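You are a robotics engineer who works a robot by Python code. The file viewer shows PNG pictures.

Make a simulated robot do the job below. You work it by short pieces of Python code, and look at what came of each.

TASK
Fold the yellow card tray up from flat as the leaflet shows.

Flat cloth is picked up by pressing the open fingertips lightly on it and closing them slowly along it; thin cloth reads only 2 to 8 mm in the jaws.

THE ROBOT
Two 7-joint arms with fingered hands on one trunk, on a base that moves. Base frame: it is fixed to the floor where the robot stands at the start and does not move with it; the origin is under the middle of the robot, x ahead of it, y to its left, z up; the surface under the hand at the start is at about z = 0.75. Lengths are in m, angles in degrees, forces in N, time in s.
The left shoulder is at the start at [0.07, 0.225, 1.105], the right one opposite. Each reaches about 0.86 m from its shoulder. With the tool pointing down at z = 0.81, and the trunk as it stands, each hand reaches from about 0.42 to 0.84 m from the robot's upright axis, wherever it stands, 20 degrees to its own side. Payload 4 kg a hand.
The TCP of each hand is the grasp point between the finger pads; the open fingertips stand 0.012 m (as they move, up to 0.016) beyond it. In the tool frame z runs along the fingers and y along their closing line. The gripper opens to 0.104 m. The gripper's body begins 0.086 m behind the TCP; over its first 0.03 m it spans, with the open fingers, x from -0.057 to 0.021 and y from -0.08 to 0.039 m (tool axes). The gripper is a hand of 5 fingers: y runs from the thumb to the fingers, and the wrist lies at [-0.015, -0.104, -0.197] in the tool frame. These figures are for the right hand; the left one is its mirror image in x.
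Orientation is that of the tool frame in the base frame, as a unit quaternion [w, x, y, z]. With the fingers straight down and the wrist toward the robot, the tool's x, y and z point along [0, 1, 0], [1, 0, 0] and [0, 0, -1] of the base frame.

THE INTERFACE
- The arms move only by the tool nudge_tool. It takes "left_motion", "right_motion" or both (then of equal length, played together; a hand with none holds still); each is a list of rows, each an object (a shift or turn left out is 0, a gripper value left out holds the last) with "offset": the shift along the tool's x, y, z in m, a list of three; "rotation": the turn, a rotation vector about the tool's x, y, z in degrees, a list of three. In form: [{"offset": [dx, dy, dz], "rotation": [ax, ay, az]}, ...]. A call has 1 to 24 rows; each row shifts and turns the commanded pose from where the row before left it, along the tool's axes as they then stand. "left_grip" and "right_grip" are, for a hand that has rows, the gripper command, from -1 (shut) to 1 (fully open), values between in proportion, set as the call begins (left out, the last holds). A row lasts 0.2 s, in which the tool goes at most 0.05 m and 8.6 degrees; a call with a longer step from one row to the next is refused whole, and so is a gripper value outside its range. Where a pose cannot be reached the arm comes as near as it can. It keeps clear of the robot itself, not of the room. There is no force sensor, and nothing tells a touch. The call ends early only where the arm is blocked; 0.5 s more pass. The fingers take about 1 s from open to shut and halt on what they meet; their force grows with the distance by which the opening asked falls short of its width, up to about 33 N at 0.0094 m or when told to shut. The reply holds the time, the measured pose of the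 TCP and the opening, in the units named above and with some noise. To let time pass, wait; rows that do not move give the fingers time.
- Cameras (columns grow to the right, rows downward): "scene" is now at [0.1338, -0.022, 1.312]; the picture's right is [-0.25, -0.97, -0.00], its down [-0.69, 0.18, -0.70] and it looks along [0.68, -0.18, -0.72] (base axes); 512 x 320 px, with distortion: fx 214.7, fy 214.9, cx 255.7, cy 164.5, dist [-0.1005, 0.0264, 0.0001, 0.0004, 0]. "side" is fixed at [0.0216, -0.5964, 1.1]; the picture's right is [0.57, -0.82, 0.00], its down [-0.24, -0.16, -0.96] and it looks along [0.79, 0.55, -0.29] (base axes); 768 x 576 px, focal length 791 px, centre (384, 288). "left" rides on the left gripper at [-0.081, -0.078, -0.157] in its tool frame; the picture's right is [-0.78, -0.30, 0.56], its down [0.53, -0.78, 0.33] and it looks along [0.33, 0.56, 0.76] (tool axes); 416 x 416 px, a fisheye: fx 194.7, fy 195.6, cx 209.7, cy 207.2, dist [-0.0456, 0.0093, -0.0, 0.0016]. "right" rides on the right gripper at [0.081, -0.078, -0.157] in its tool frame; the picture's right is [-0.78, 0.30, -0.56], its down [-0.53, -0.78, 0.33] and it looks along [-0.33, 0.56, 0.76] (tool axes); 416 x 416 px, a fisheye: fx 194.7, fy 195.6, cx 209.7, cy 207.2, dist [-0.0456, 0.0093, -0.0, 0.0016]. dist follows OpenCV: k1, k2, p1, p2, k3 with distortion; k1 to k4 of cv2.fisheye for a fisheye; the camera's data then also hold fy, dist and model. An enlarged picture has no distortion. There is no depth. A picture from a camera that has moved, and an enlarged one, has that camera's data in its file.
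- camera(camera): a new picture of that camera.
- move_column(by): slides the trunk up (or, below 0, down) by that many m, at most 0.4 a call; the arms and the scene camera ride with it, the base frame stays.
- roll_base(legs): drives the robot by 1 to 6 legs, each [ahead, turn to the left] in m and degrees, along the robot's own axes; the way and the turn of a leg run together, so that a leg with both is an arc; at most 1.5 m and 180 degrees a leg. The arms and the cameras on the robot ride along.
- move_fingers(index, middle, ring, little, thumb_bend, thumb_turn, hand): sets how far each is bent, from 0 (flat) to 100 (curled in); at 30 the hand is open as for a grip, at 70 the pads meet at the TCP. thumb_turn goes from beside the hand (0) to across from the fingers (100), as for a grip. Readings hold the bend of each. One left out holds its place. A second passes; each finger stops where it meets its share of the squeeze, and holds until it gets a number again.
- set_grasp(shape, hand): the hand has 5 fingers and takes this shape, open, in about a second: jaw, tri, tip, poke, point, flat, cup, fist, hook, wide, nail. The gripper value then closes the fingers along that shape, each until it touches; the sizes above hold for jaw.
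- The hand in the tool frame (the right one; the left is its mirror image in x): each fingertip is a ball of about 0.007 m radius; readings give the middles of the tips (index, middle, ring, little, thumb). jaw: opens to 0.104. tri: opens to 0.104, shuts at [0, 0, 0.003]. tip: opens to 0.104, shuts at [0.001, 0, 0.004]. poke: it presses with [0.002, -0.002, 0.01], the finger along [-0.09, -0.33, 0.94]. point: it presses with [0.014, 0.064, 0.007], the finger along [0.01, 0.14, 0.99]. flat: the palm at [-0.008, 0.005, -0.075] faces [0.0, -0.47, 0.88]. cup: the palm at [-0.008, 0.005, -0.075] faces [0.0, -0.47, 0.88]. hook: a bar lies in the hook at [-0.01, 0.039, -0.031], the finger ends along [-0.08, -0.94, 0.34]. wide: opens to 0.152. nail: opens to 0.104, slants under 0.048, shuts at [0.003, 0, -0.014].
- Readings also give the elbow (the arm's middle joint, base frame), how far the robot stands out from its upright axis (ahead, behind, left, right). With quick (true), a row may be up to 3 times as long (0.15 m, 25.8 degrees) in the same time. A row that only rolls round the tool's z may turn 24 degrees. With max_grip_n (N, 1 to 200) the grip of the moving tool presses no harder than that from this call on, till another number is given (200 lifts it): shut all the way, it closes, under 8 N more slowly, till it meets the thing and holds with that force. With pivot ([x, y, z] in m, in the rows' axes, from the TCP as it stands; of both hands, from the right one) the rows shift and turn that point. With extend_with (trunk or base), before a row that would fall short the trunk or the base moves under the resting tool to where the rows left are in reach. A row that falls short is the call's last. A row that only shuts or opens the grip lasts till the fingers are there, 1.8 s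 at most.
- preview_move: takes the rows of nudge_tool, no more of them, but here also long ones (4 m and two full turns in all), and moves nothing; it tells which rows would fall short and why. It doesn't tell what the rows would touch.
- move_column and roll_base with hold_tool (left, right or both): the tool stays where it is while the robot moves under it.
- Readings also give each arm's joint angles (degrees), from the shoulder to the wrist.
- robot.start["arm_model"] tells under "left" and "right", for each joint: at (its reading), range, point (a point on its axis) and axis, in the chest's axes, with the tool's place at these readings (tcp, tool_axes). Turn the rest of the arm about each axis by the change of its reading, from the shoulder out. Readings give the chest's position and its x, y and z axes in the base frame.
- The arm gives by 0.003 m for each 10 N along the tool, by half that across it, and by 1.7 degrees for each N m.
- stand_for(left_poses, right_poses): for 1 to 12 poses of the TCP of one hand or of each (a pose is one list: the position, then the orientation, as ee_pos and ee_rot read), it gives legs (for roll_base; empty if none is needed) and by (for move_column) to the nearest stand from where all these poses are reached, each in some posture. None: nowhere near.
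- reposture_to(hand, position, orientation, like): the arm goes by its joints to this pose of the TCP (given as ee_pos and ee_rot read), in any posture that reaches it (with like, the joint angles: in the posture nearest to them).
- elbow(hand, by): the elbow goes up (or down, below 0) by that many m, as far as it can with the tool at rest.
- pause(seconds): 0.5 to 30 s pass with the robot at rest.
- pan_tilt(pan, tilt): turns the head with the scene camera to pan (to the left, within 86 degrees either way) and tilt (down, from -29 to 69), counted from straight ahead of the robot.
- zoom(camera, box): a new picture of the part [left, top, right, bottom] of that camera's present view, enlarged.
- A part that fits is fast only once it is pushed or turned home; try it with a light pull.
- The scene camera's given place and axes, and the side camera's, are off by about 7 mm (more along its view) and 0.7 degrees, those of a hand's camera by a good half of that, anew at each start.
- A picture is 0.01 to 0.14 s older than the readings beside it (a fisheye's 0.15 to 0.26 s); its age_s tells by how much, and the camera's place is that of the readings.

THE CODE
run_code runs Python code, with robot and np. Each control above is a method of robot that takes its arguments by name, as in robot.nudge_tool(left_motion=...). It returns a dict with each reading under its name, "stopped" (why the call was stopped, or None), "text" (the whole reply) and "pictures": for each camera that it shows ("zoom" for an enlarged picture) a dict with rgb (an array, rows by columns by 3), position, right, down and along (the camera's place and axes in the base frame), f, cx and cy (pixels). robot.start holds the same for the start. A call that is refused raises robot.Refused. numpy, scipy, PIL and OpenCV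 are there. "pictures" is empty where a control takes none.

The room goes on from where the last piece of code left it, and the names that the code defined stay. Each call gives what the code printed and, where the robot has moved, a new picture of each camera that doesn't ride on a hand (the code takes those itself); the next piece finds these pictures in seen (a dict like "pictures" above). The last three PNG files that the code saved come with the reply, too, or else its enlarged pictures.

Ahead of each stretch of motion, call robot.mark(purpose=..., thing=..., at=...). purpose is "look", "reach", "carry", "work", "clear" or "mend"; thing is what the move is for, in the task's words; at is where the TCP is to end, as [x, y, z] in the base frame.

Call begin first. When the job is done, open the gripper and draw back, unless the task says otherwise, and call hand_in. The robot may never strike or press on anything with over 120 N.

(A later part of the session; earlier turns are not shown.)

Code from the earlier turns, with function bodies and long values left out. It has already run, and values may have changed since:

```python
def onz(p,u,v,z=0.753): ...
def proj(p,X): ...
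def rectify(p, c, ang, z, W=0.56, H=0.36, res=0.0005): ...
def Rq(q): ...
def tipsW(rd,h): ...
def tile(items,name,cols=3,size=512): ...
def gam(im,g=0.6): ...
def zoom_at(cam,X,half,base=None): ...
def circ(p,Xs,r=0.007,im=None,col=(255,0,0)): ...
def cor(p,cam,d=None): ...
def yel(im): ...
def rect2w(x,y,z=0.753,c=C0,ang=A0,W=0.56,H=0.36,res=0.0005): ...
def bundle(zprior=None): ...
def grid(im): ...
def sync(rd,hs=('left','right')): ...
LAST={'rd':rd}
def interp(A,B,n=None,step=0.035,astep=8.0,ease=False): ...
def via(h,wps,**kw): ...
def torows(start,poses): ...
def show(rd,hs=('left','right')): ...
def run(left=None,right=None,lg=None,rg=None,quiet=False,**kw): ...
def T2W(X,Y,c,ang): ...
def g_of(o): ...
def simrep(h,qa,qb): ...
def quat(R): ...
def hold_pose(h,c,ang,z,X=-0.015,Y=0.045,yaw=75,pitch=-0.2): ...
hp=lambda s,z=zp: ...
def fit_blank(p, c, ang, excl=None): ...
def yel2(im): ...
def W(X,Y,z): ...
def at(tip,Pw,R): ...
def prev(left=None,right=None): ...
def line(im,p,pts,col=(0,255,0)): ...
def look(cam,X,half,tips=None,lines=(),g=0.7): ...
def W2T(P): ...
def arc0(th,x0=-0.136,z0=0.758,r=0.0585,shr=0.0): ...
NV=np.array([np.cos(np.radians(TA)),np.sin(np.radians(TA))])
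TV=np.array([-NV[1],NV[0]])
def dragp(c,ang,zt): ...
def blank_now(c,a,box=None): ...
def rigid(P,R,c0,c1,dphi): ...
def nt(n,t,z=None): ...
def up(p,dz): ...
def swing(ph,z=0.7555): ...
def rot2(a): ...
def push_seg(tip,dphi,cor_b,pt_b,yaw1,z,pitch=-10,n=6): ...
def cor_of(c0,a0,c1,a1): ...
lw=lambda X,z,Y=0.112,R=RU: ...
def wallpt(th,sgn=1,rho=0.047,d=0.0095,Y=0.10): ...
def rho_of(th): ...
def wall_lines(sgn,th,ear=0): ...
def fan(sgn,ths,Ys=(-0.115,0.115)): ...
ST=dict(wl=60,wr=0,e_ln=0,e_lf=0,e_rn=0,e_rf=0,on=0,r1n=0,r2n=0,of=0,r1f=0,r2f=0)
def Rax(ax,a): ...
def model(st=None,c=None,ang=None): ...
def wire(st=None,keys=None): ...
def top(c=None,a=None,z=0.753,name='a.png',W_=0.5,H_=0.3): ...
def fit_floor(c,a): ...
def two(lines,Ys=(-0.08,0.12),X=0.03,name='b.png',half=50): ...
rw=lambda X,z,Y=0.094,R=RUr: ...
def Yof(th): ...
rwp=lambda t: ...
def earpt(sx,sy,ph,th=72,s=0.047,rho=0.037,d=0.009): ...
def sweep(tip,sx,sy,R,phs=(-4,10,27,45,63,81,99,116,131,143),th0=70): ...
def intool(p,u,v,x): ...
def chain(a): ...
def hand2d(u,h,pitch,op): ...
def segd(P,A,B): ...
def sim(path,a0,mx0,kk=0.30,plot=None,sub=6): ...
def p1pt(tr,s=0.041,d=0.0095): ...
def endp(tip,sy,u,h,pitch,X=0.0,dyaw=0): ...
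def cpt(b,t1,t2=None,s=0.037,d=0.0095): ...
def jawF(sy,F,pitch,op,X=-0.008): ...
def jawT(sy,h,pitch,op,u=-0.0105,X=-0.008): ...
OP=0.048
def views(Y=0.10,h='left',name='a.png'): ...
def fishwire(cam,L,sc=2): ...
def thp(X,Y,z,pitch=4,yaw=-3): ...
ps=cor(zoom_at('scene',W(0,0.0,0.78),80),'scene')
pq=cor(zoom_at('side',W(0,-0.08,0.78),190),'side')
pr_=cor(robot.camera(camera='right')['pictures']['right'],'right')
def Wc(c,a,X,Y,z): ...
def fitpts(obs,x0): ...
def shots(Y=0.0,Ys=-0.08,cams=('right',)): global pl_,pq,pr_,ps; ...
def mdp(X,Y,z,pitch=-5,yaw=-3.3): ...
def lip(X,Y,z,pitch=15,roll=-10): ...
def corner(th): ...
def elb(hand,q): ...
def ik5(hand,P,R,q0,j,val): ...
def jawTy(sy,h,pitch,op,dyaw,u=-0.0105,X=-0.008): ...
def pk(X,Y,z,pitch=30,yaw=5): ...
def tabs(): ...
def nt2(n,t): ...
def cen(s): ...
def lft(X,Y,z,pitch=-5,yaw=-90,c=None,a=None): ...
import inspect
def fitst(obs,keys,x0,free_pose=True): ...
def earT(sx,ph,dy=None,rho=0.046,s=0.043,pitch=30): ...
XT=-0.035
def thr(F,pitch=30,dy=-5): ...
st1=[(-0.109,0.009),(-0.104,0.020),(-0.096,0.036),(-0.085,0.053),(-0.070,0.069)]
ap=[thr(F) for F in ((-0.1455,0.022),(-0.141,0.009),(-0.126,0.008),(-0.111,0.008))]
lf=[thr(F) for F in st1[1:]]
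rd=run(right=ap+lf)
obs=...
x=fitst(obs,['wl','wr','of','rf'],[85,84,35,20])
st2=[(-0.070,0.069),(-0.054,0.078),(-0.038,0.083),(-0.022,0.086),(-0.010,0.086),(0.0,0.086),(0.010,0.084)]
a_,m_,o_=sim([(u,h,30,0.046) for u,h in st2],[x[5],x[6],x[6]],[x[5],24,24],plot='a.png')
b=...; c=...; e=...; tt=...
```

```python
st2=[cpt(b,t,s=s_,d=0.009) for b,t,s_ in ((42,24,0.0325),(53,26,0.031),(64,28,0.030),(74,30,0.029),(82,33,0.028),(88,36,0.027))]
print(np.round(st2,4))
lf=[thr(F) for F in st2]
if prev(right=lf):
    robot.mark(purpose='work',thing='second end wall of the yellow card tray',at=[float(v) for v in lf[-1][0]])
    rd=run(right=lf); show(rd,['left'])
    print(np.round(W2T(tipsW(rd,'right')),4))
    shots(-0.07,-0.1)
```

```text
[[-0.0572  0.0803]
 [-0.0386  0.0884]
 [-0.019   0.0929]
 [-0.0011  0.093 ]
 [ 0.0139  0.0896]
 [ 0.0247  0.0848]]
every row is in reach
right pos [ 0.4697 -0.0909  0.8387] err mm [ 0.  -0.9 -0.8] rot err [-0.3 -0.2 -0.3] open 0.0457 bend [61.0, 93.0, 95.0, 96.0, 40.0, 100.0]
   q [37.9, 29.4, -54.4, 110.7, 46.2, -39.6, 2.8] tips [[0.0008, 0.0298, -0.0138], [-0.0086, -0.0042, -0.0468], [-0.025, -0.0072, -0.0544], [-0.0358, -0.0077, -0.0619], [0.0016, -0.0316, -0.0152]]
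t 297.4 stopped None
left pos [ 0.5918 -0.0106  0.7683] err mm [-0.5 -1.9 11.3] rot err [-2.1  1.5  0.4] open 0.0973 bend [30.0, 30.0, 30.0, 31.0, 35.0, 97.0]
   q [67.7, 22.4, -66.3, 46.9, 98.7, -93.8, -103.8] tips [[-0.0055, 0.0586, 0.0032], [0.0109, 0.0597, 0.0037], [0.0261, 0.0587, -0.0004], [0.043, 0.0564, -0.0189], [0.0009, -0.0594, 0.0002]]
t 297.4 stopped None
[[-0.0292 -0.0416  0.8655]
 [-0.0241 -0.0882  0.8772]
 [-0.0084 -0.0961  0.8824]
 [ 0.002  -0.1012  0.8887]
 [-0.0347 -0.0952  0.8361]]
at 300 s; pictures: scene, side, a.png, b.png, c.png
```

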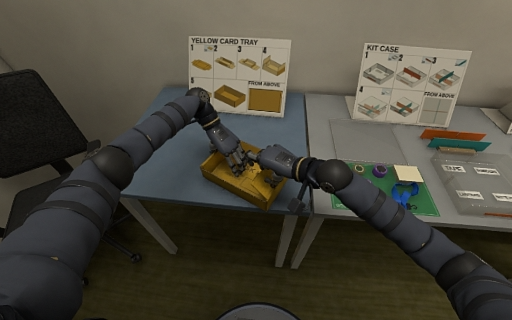

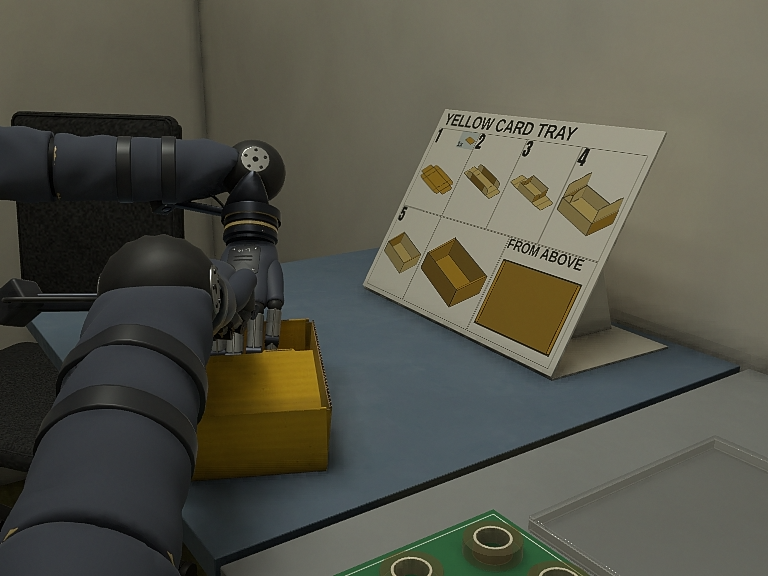

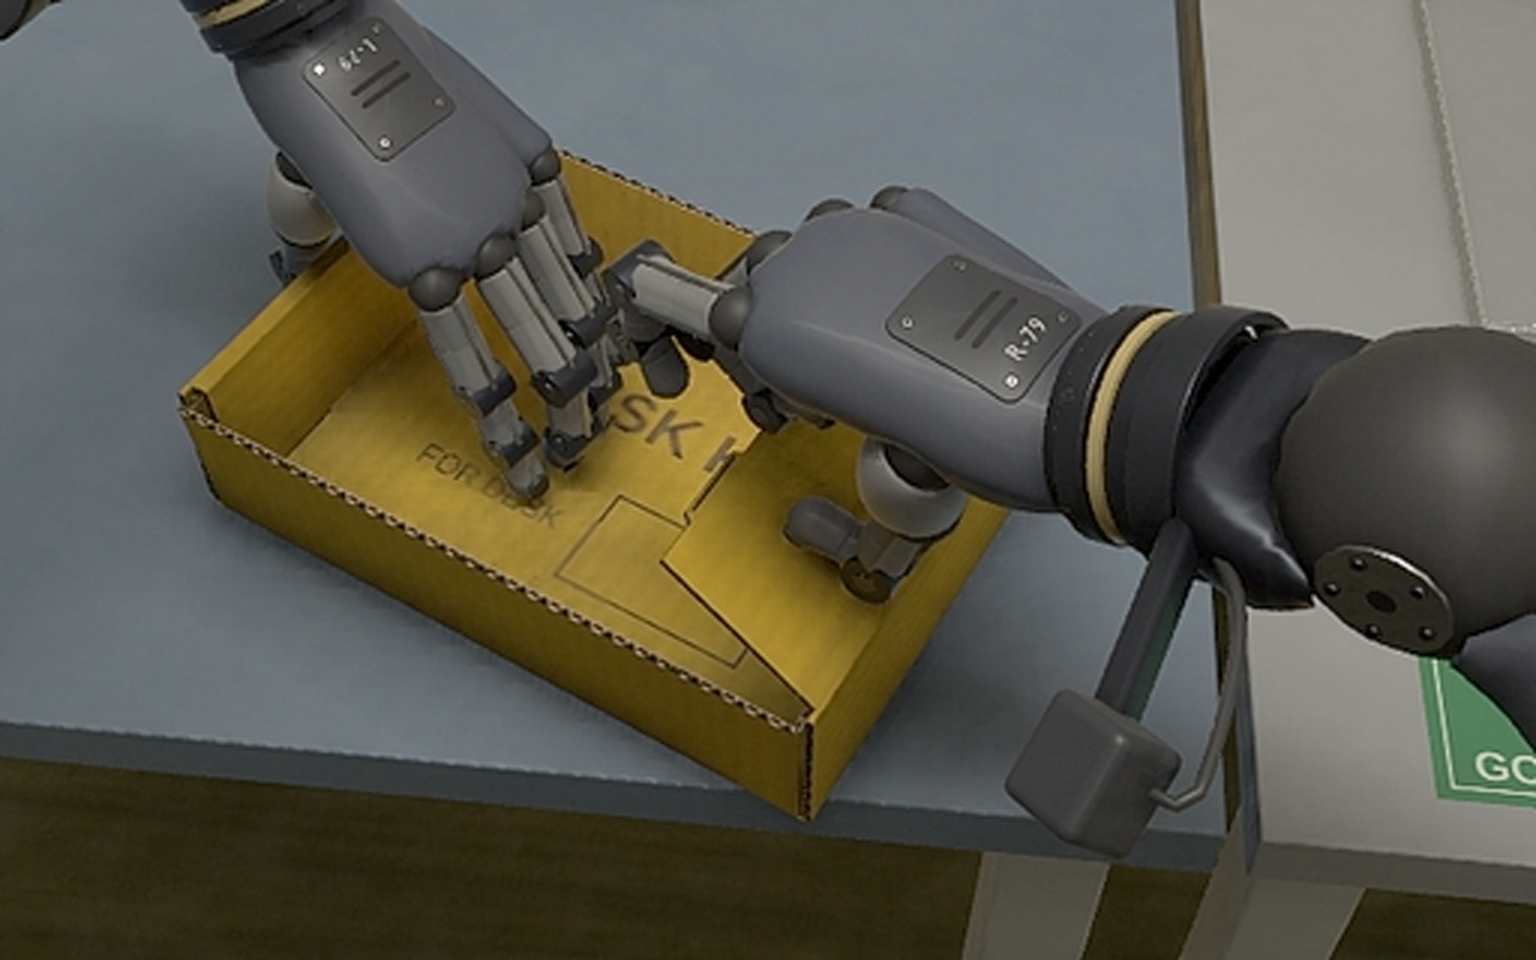

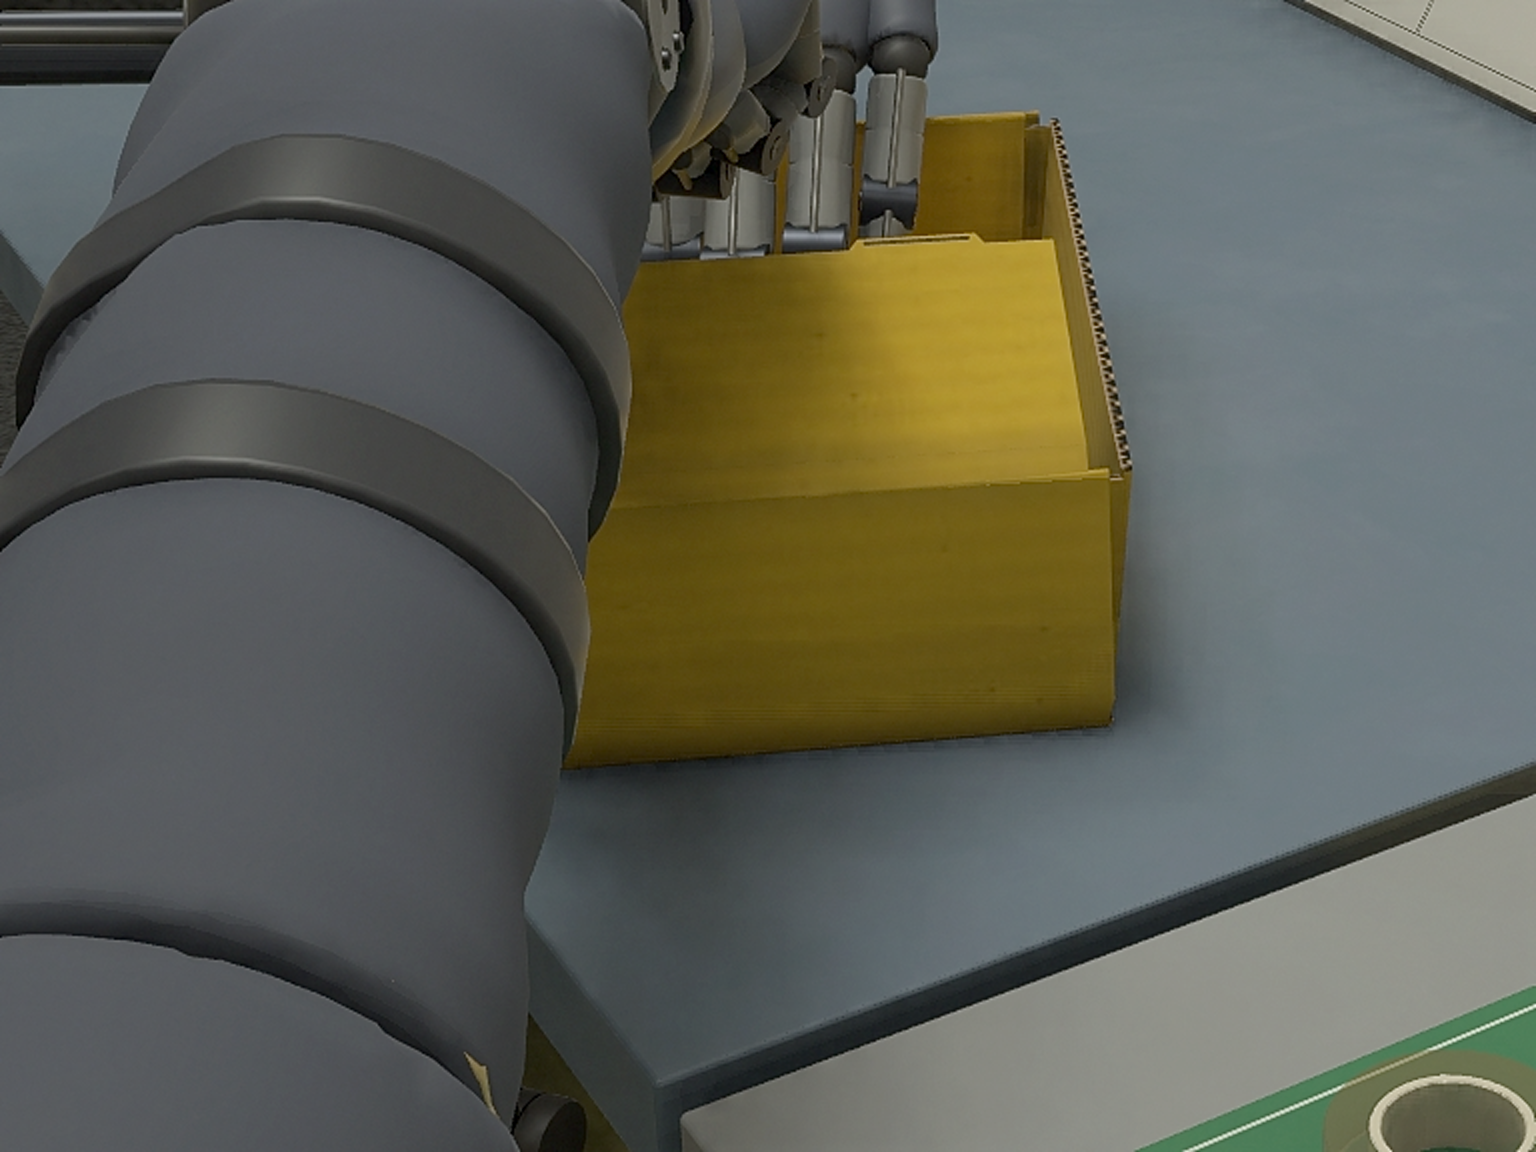

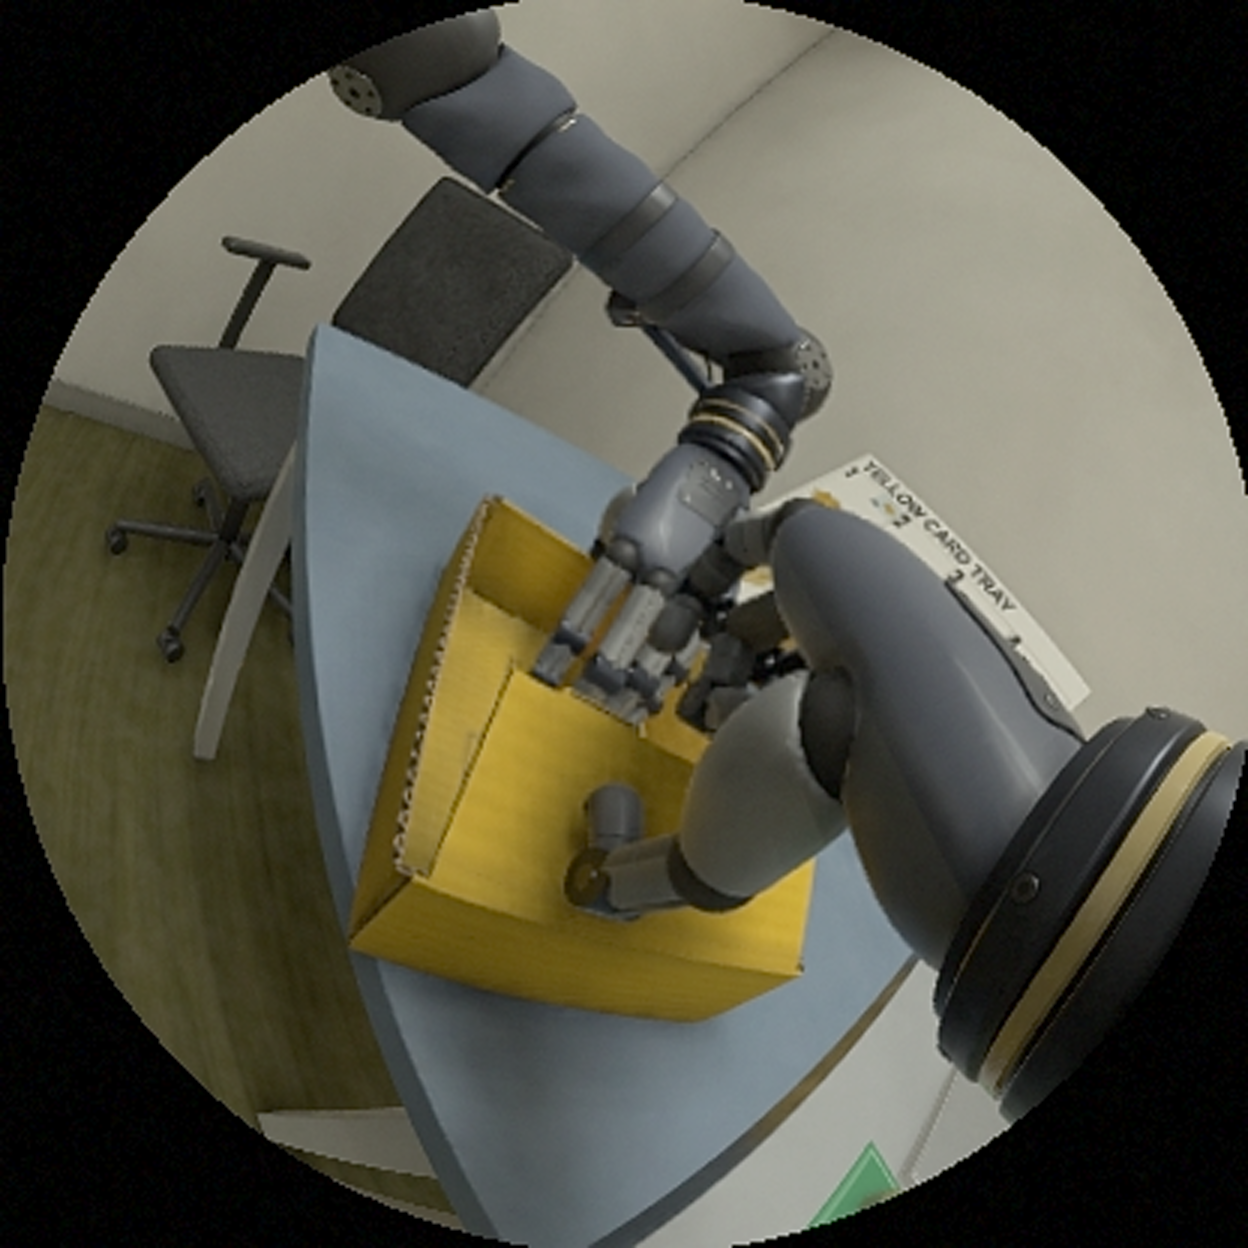

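```python
rt=[thr(F,dy=d_) for F,d_ in (((0.005,0.0925),-5),((-0.025,0.096),-4),((-0.060,0.099),-3),((-0.098,0.103),-1.5),((-0.135,0.104),0))]
XJ=0.010
rt=[(P+ (W(XJ-XT,0,0)-W(0,0,0))*k,R) for (P,R),k in zip(rt,(0,0,0.1,0.5,1.0))]
pj=[jawF(-1,F,36,OP,XJ) for F in ((-0.075,0.105),(-0.080,0.088),cpt(54,20,s=.034,d=.012),cpt(66,21,s=.034,d=.011),cpt(77,22,s=.034,d=.010))]
print(prev(right=rt))
robot.mark(purpose='work',thing='second end wall of the yellow card tray',at=[float(v) for v in rt[-1][0]])
rd=run(right=rt)
rd=robot.set_grasp(shape='jaw',hand='right'); LAST['rd']=rd; show(rd,['right','left'])
print(np.round(W2T(tipsW(rd,'right')),4))
shots(-0.07,-0.1)
```

```text
every row is in reach
True
right pos [ 0.3777 -0.2264  0.8575] err mm [-4.4  3.3 -1.2] rot err [ 0.1 -0.3 -0.2] open 0.0444 bend [61.0, 93.0, 95.0, 96.0, 39.0, 100.0]
   q [36.0, 61.1, -51.2, 118.8, 94.4, -28.5, -32.9] tips [[0.0008, 0.0298, -0.0138], [-0.0086, -0.0042, -0.0468], [-0.025, -0.0072, -0.0544], [-0.0358, -0.0077, -0.0619], [0.0009, -0.0311, -0.0142]]
t 303.7 stopped None
right pos [ 0.3781 -0.2259  0.8575] err mm [-4.   3.8 -1.2] rot err [ 0.1 -0.1 -0.1] open 0.0937 bend [32.0, 36.0, 34.0, 42.0, 34.0, 98.0]
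   q [36.1, 61.0, -51.1, 118.7, 94.4, -28.7, -32.7] tips [[0.0061, 0.0578, 0.0031], [-0.0117, 0.0511, 0.0042], [-0.0273, 0.0531, 0.002], [-0.0448, 0.0469, -0.0154], [0.0013, -0.0585, 0.0021]]
left pos [ 0.5912 -0.0109  0.7669] err mm [-1.1 -2.2  9.9] rot err [-2.1  1.5  0.3] open 0.0972 bend [30.0, 30.0, 30.0, 31.0, 35.0, 97.0]
   q [67.7, 22.4, -66.3, 46.9, 98.8, -93.9, -103.8] tips [[-0.0055, 0.0586, 0.0032], [0.0109, 0.0597, 0.0037], [0.0261, 0.0587, -0.0004], [0.043, 0.0564, -0.0189], [0.0009, -0.0594, 0.0002]]
t 304.7 stopped None
[[ 0.     -0.1681  0.8838]
 [ 0.0178 -0.1734  0.8795]
 [ 0.0334 -0.1728  0.8824]
 [ 0.0509 -0.1869  0.8944]
 [ 0.0046 -0.2692  0.8263]]
at 307 s; pictures: scene, side, a.png, b.png, c.png
```

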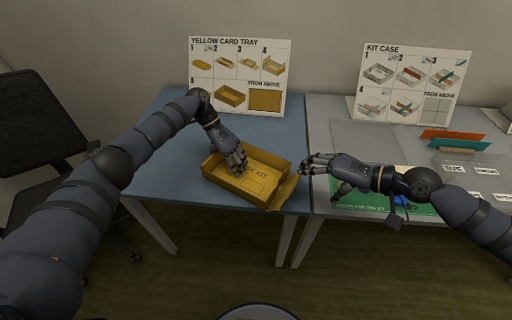

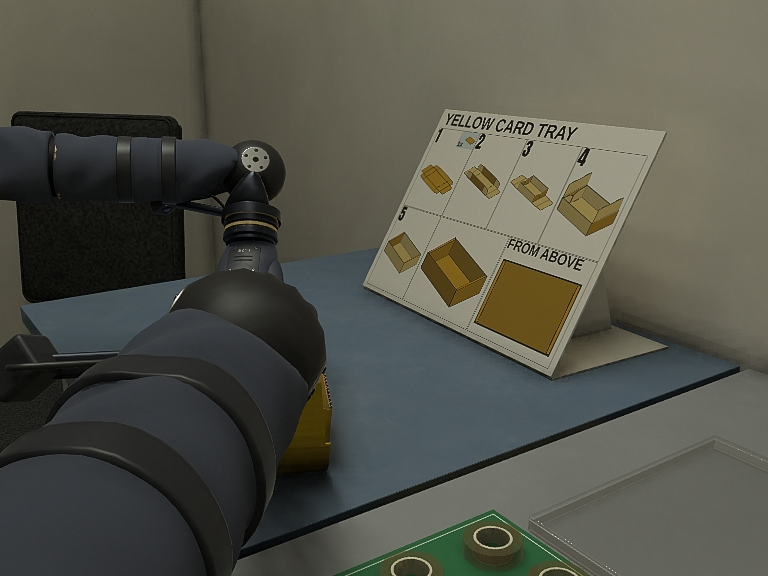

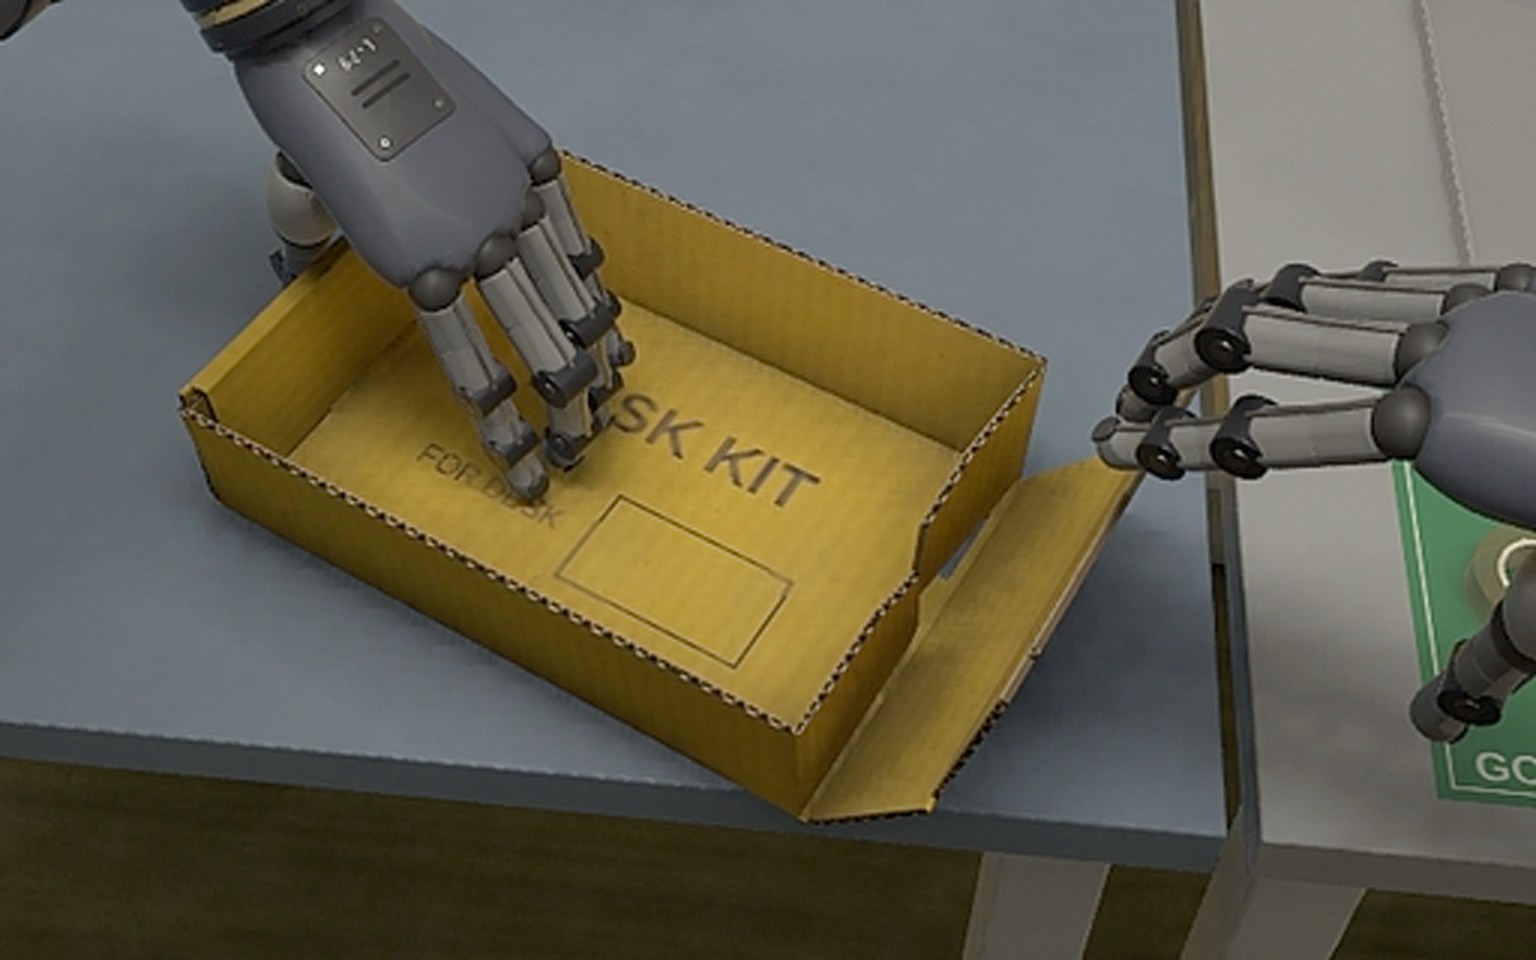

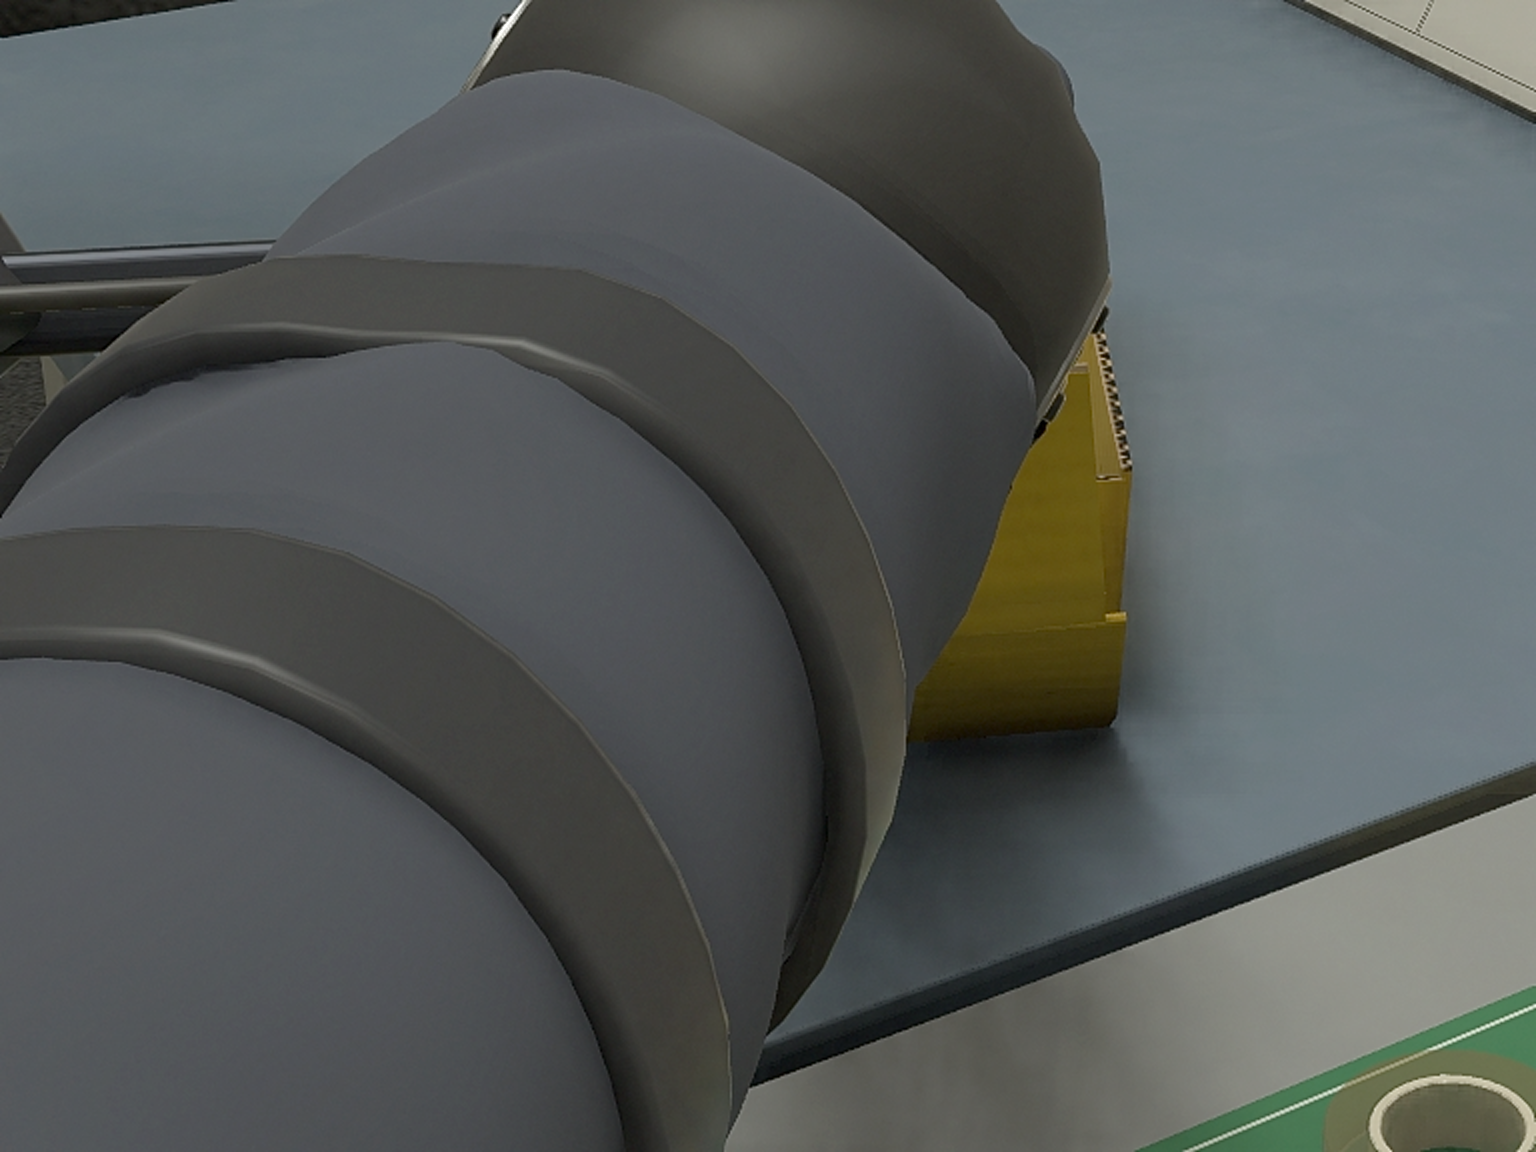

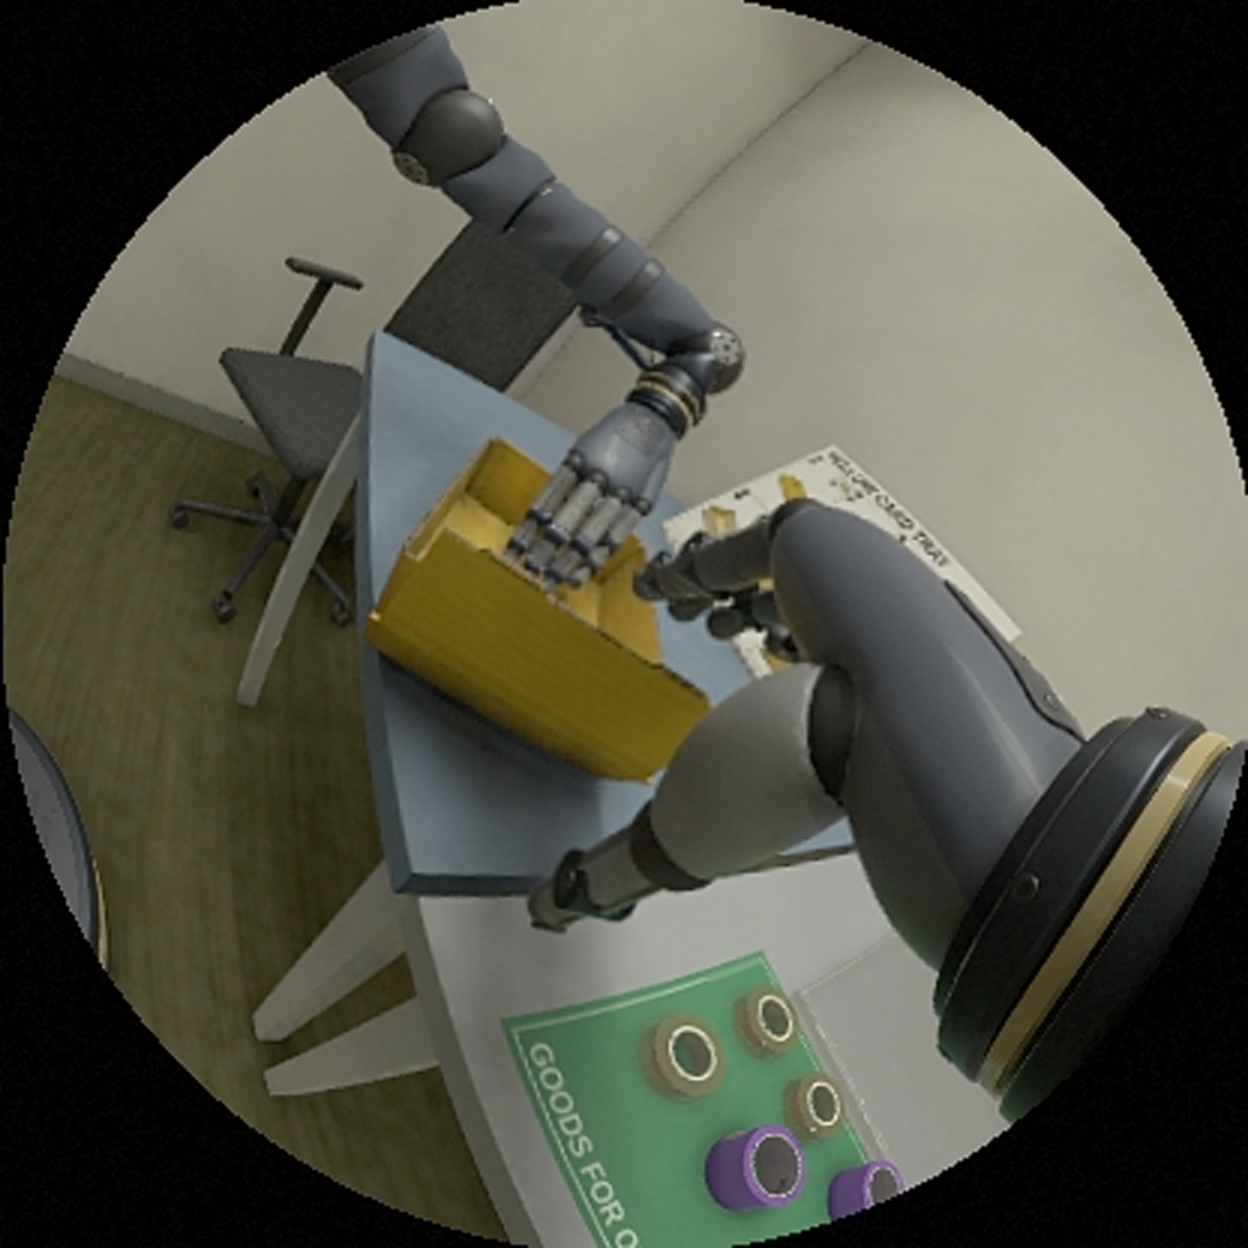

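```python
obs=[(ps,3,(182,412),('wr',1)),(ps,3,(797,733),('wr',2)),(ps,3,(1045,360),('wl',2)),(pq,2,(1129,470),('wl',2)),
(pq,2,(1126,618),('of',1)),(pq,2,(1088,369),('r2f',1)),(ps,3,(932,807),('of',2)),(ps,3,(1002,706),('r2f',2)),(pr_,3,(369,622),('of',2)),(pr_,3,(447,531),('r2f',2)),(pr_,3,(646,781),('of',1))]
x=fitst(obs,['wl','wr','of','rf'],[85,84,45,18])
print(chain(np.radians([x[5],x[6],x[6]])).round(4))
print([j['range'] for j in robot.start['arm_model']['right']['joints']] if 'joints' in robot.start['arm_model']['right'] else robot.start['arm_model']['right'])
print(rd['text'][-700:])
```

```text
shift [-0.0023 -0.0003] 0.4 {'wl': np.float64(82.8), 'wr': np.float64(85.5), 'of': np.float64(48.9), 'rf': np.float64(15.3)} res [-0.6 -0.3 -0.5 -0.5  0.3 -0.4 -0.3 -1.5 -1.9 -1.5 -0.9 -2.  -0.4  1.7
  0.8 -0.9  0.7 -0.3 -1.4  0.9  2.5  3. ]
[[ 0.      0.    ]
 [-0.0398  0.0456]
 [-0.0433  0.0528]
 [-0.0535  0.1078]]
{'at': [4.96, 114.22, 8.9, 133.18, 88.43, -57.78, 52.39], 'range': [[-66.0, 170.0], [-23.0, 147.0], [-147.0, 147.0], [2.0, 144.0], [-164.0, 164.0], [-115.0, 115.0], [-172.0, 172.0]], 'point': [[0.0698, -0.1549, 0.0001], [0.0698, -0.2249, 0.0001], [0.0663, -0.3152, 0.0406], [0.0775, -0.5246, 0.1395], [0.1631, -0.4705, 0.1372], [0.3176, -0.3292, 0.113], [0.3507, -0.3292, 0.069]], 'axis': [[0.0, -1.0, 0.0001], [-0.9962, 0.0, -0.0866], [-0.0355, -0.912, 0.4087], [-0.2321, 0.4053, 0.8842], [0.7331, 0.6703, -0.1148], [0.6327, -0.6102, 0.4768], [0.602, 0.0002, -0.7985]], 'slides': [False, False, False, False, False, False, False], 'tcp': [0.4221, -0.3141, -0.0843], 'tool_axes': [[-0.0002, 1.0, 0.0001], [1.0, 0.0002, 0.0002], [0.0002, 0.0001, -1.0]]}
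, -0.2259, 0.8575]
right_ee_rot: [0.104, 0.385, 0.885, 0.238]
right_opening: 0.0937
right_shape: jaw
right_bend: [32.0, 36.0, 34.0, 42.0, 34.0, 98.0]
right_fingertips: [[0.0061, 0.0578, 0.0031], [-0.0117, 0.0511, 0.0042], [-0.0273, 0.0531, 0.002], [-0.0448, 0.0469, -0.0154], [0.0013, -0.0585, 0.0021]]
right_joint angles: [36.1, 61.0, -51.1, 118.7, 94.4, -28.7, -32.7]
right_elbow: [-0.0324, -0.4974, 0.9752]
trunk travel left (down, up): [-0.601, 0.339]
robot x, y, heading: [-0.0219, 0.0391, -20.9]
stands out: [0.71, 0.27, 0.409, 0.584]
chest position: [-0.0226, 0.0431, 1.1072]
chest axes: [[0.9344, -0.3562, 0.0018], [0.3562, 0.9344, 0.0003], [-0.0018, 0.0004, 1.0]]
head pan, tilt: [6.0, 50.0]
at 307 s; pictures: none, as the robot has not moved
```

```python
CP=np.array(rd['chest position']); CA=np.array(rd['chest axes']).T
def jpath(pit):
    F=[((-0.082,0.110),32),((-0.078,0.094),(32+pit)/2+1),((-0.069,0.085),pit),(cpt(55,17,s=.034,d=.012),pit),(cpt(66,19,s=.034,d=.012),pit),(cpt(77,21,s=.034,d=.011),pit),(cpt(86,25,s=.033,d=.010),pit),(cpt(90,30,s=.033,d=.010),pit),(cpt(90,36,s=.033,d=.010),pit)]
    return [jawF(-1,f,p,OP,XJ) for f,p in F],F
for pit in (40,36):
    pj,F=jpath(pit); q=np.array(rd['right_joint angles'])
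    for (P,R),f in zip(pj+[jawT(-1,0.042,pit,OP,X=XJ),jawT(-1,0.039,19,OP,X=XJ),jawT(-1,0.023,0,0.01,-0.009,XJ)],F+[None]*3):
        q,e=ik5('right',P,R,q,2,-51); print(pit,None if f is None else np.round(f[0],4),q.round(0),round(e,1))
    print(prev(right=pj))
```

```text
40 [-0.082  0.11 ] [ 34.  62. -51. 117. 103. -26. -43.] 0.0
40 [-0.078  0.094] [ 29.  61. -51. 114. 118. -22. -62.] 0.0
40 [-0.069  0.085] [ 27.  58. -51. 111. 126. -21. -73.] 0.0
40 [-0.0498  0.091 ] [ 29.  55. -51. 111. 117. -21. -64.] 0.0
40 [-0.0287  0.0991] [ 31.  52. -51. 111. 108. -22. -54.] 0.0
40 [-0.0056  0.1019] [ 32.  48. -51. 109.  99. -23. -47.] 0.0
40 [0.0154 0.0979] [ 33.  43. -51. 107.  94. -24. -43.] 0.0
40 [0.0276 0.0926] [ 33.  41. -51. 105.  92. -24. -43.] 0.0
40 [0.033  0.0867] [ 33.  40. -51. 104.  92. -24. -44.] 0.0
40 None [ 32.  39. -51. 103.  92. -24. -45.] 0.0
40 None [ 40.  31. -51. 103.  65. -49. -16.] 0.0
40 None [ 44.  24. -51.  98.  57. -71. -12.] 0.0
every row is in reach
True
36 [-0.082  0.11 ] [ 34.  62. -51. 117. 103. -26. -43.] 0.0
36 [-0.078  0.094] [ 30.  61. -51. 115. 111. -23. -55.] 0.0
36 [-0.069  0.085] [ 29.  59. -51. 113. 112. -23. -57.] 0.0
36 [-0.0498  0.091 ] [ 31.  55. -51. 112. 104. -24. -49.] 0.0
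36 [-0.0287  0.0991] [ 33.  52. -51. 112.  96. -25. -41.] 0.0
36 [-0.0056  0.1019] [ 34.  47. -51. 110.  90. -27. -36.] 0.0
36 [0.0154 0.0979] [ 35.  43. -51. 108.  85. -28. -33.] 0.0
36 [0.0276 0.0926] [ 35.  41. -51. 106.  83. -28. -33.] 0.0
36 [0.033  0.0867] [ 35.  39. -51. 105.  83. -28. -34.] 0.0
36 None [ 34.  38. -51. 103.  83. -28. -35.] 0.0
36 None [ 40.  31. -51. 103.  65. -49. -16.] 0.0
36 None [ 44.  24. -51.  98.  57. -71. -12.] 0.0
every row is in reach
True
at 310 s; pictures: scene, side
```

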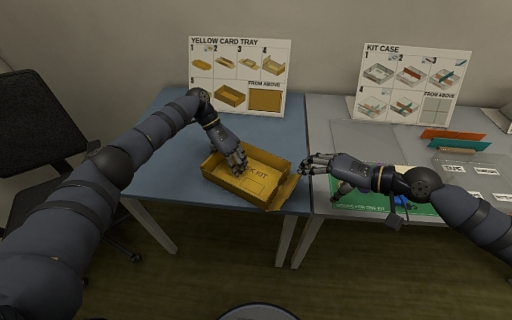

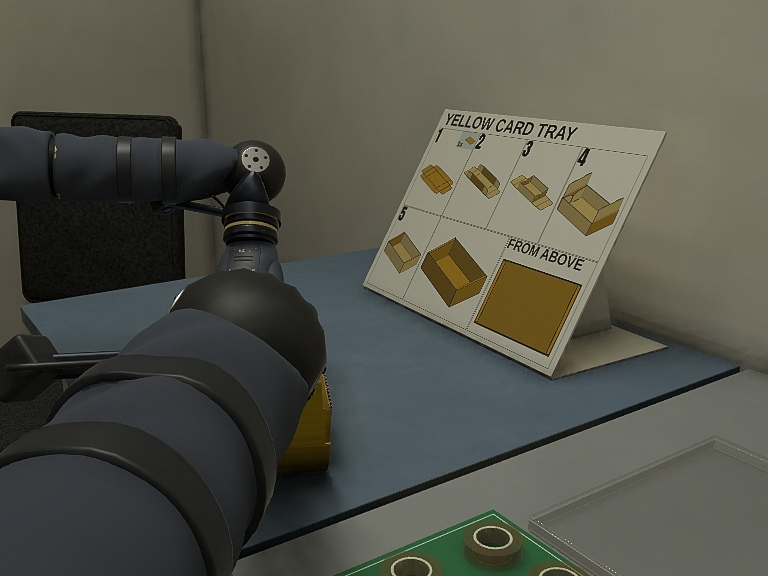

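```python
pj,F=jpath(40)
robot.mark(purpose='work',thing='second end wall of the yellow card tray',at=[float(v) for v in pj[7][0]])
rd=run(right=pj[:8],rg=g_of(OP)); show(rd,['left'])
print(np.round(W2T(tipsW(rd,'right')),4))
shots(-0.07,-0.1)
```

```text
right pos [ 0.455  -0.1582  0.8274] err mm [-1.3 -0.1  0.2] rot err [-0.2  0.  -0. ] open 0.0479 bend [51.0, 52.0, 51.0, 51.0, 52.0, 100.0]
   q [37.6, 43.3, -57.2, 105.4, 95.1, -20.0, -42.7] tips [[0.0063, 0.0312, 0.0035], [-0.0108, 0.0301, 0.0037], [-0.0266, 0.0316, 0.0], [-0.0427, 0.0338, -0.0121], [0.001, -0.0324, 0.0026]]
t 312.3 stopped None
left pos [ 0.5911 -0.011   0.7672] err mm [-1.2 -2.3 10.2] rot err [-2.1  1.5  0.3] open 0.0974 bend [30.0, 30.0, 30.0, 31.0, 35.0, 97.0]
   q [67.8, 22.5, -66.3, 47.0, 98.8, -94.0, -103.7] tips [[-0.0055, 0.0586, 0.0032], [0.0109, 0.0597, 0.0037], [0.0261, 0.0587, -0.0004], [0.043, 0.0564, -0.0189], [0.0009, -0.0594, 0.0002]]
t 312.3 stopped None
[[ 0.0028 -0.0911  0.8447]
 [ 0.0199 -0.0918  0.8439]
 [ 0.0357 -0.093   0.8477]
 [ 0.0517 -0.0991  0.8585]
 [ 0.0082 -0.1405  0.8046]]
at 315 s; pictures: scene, side, a.png, b.png, c.png
```

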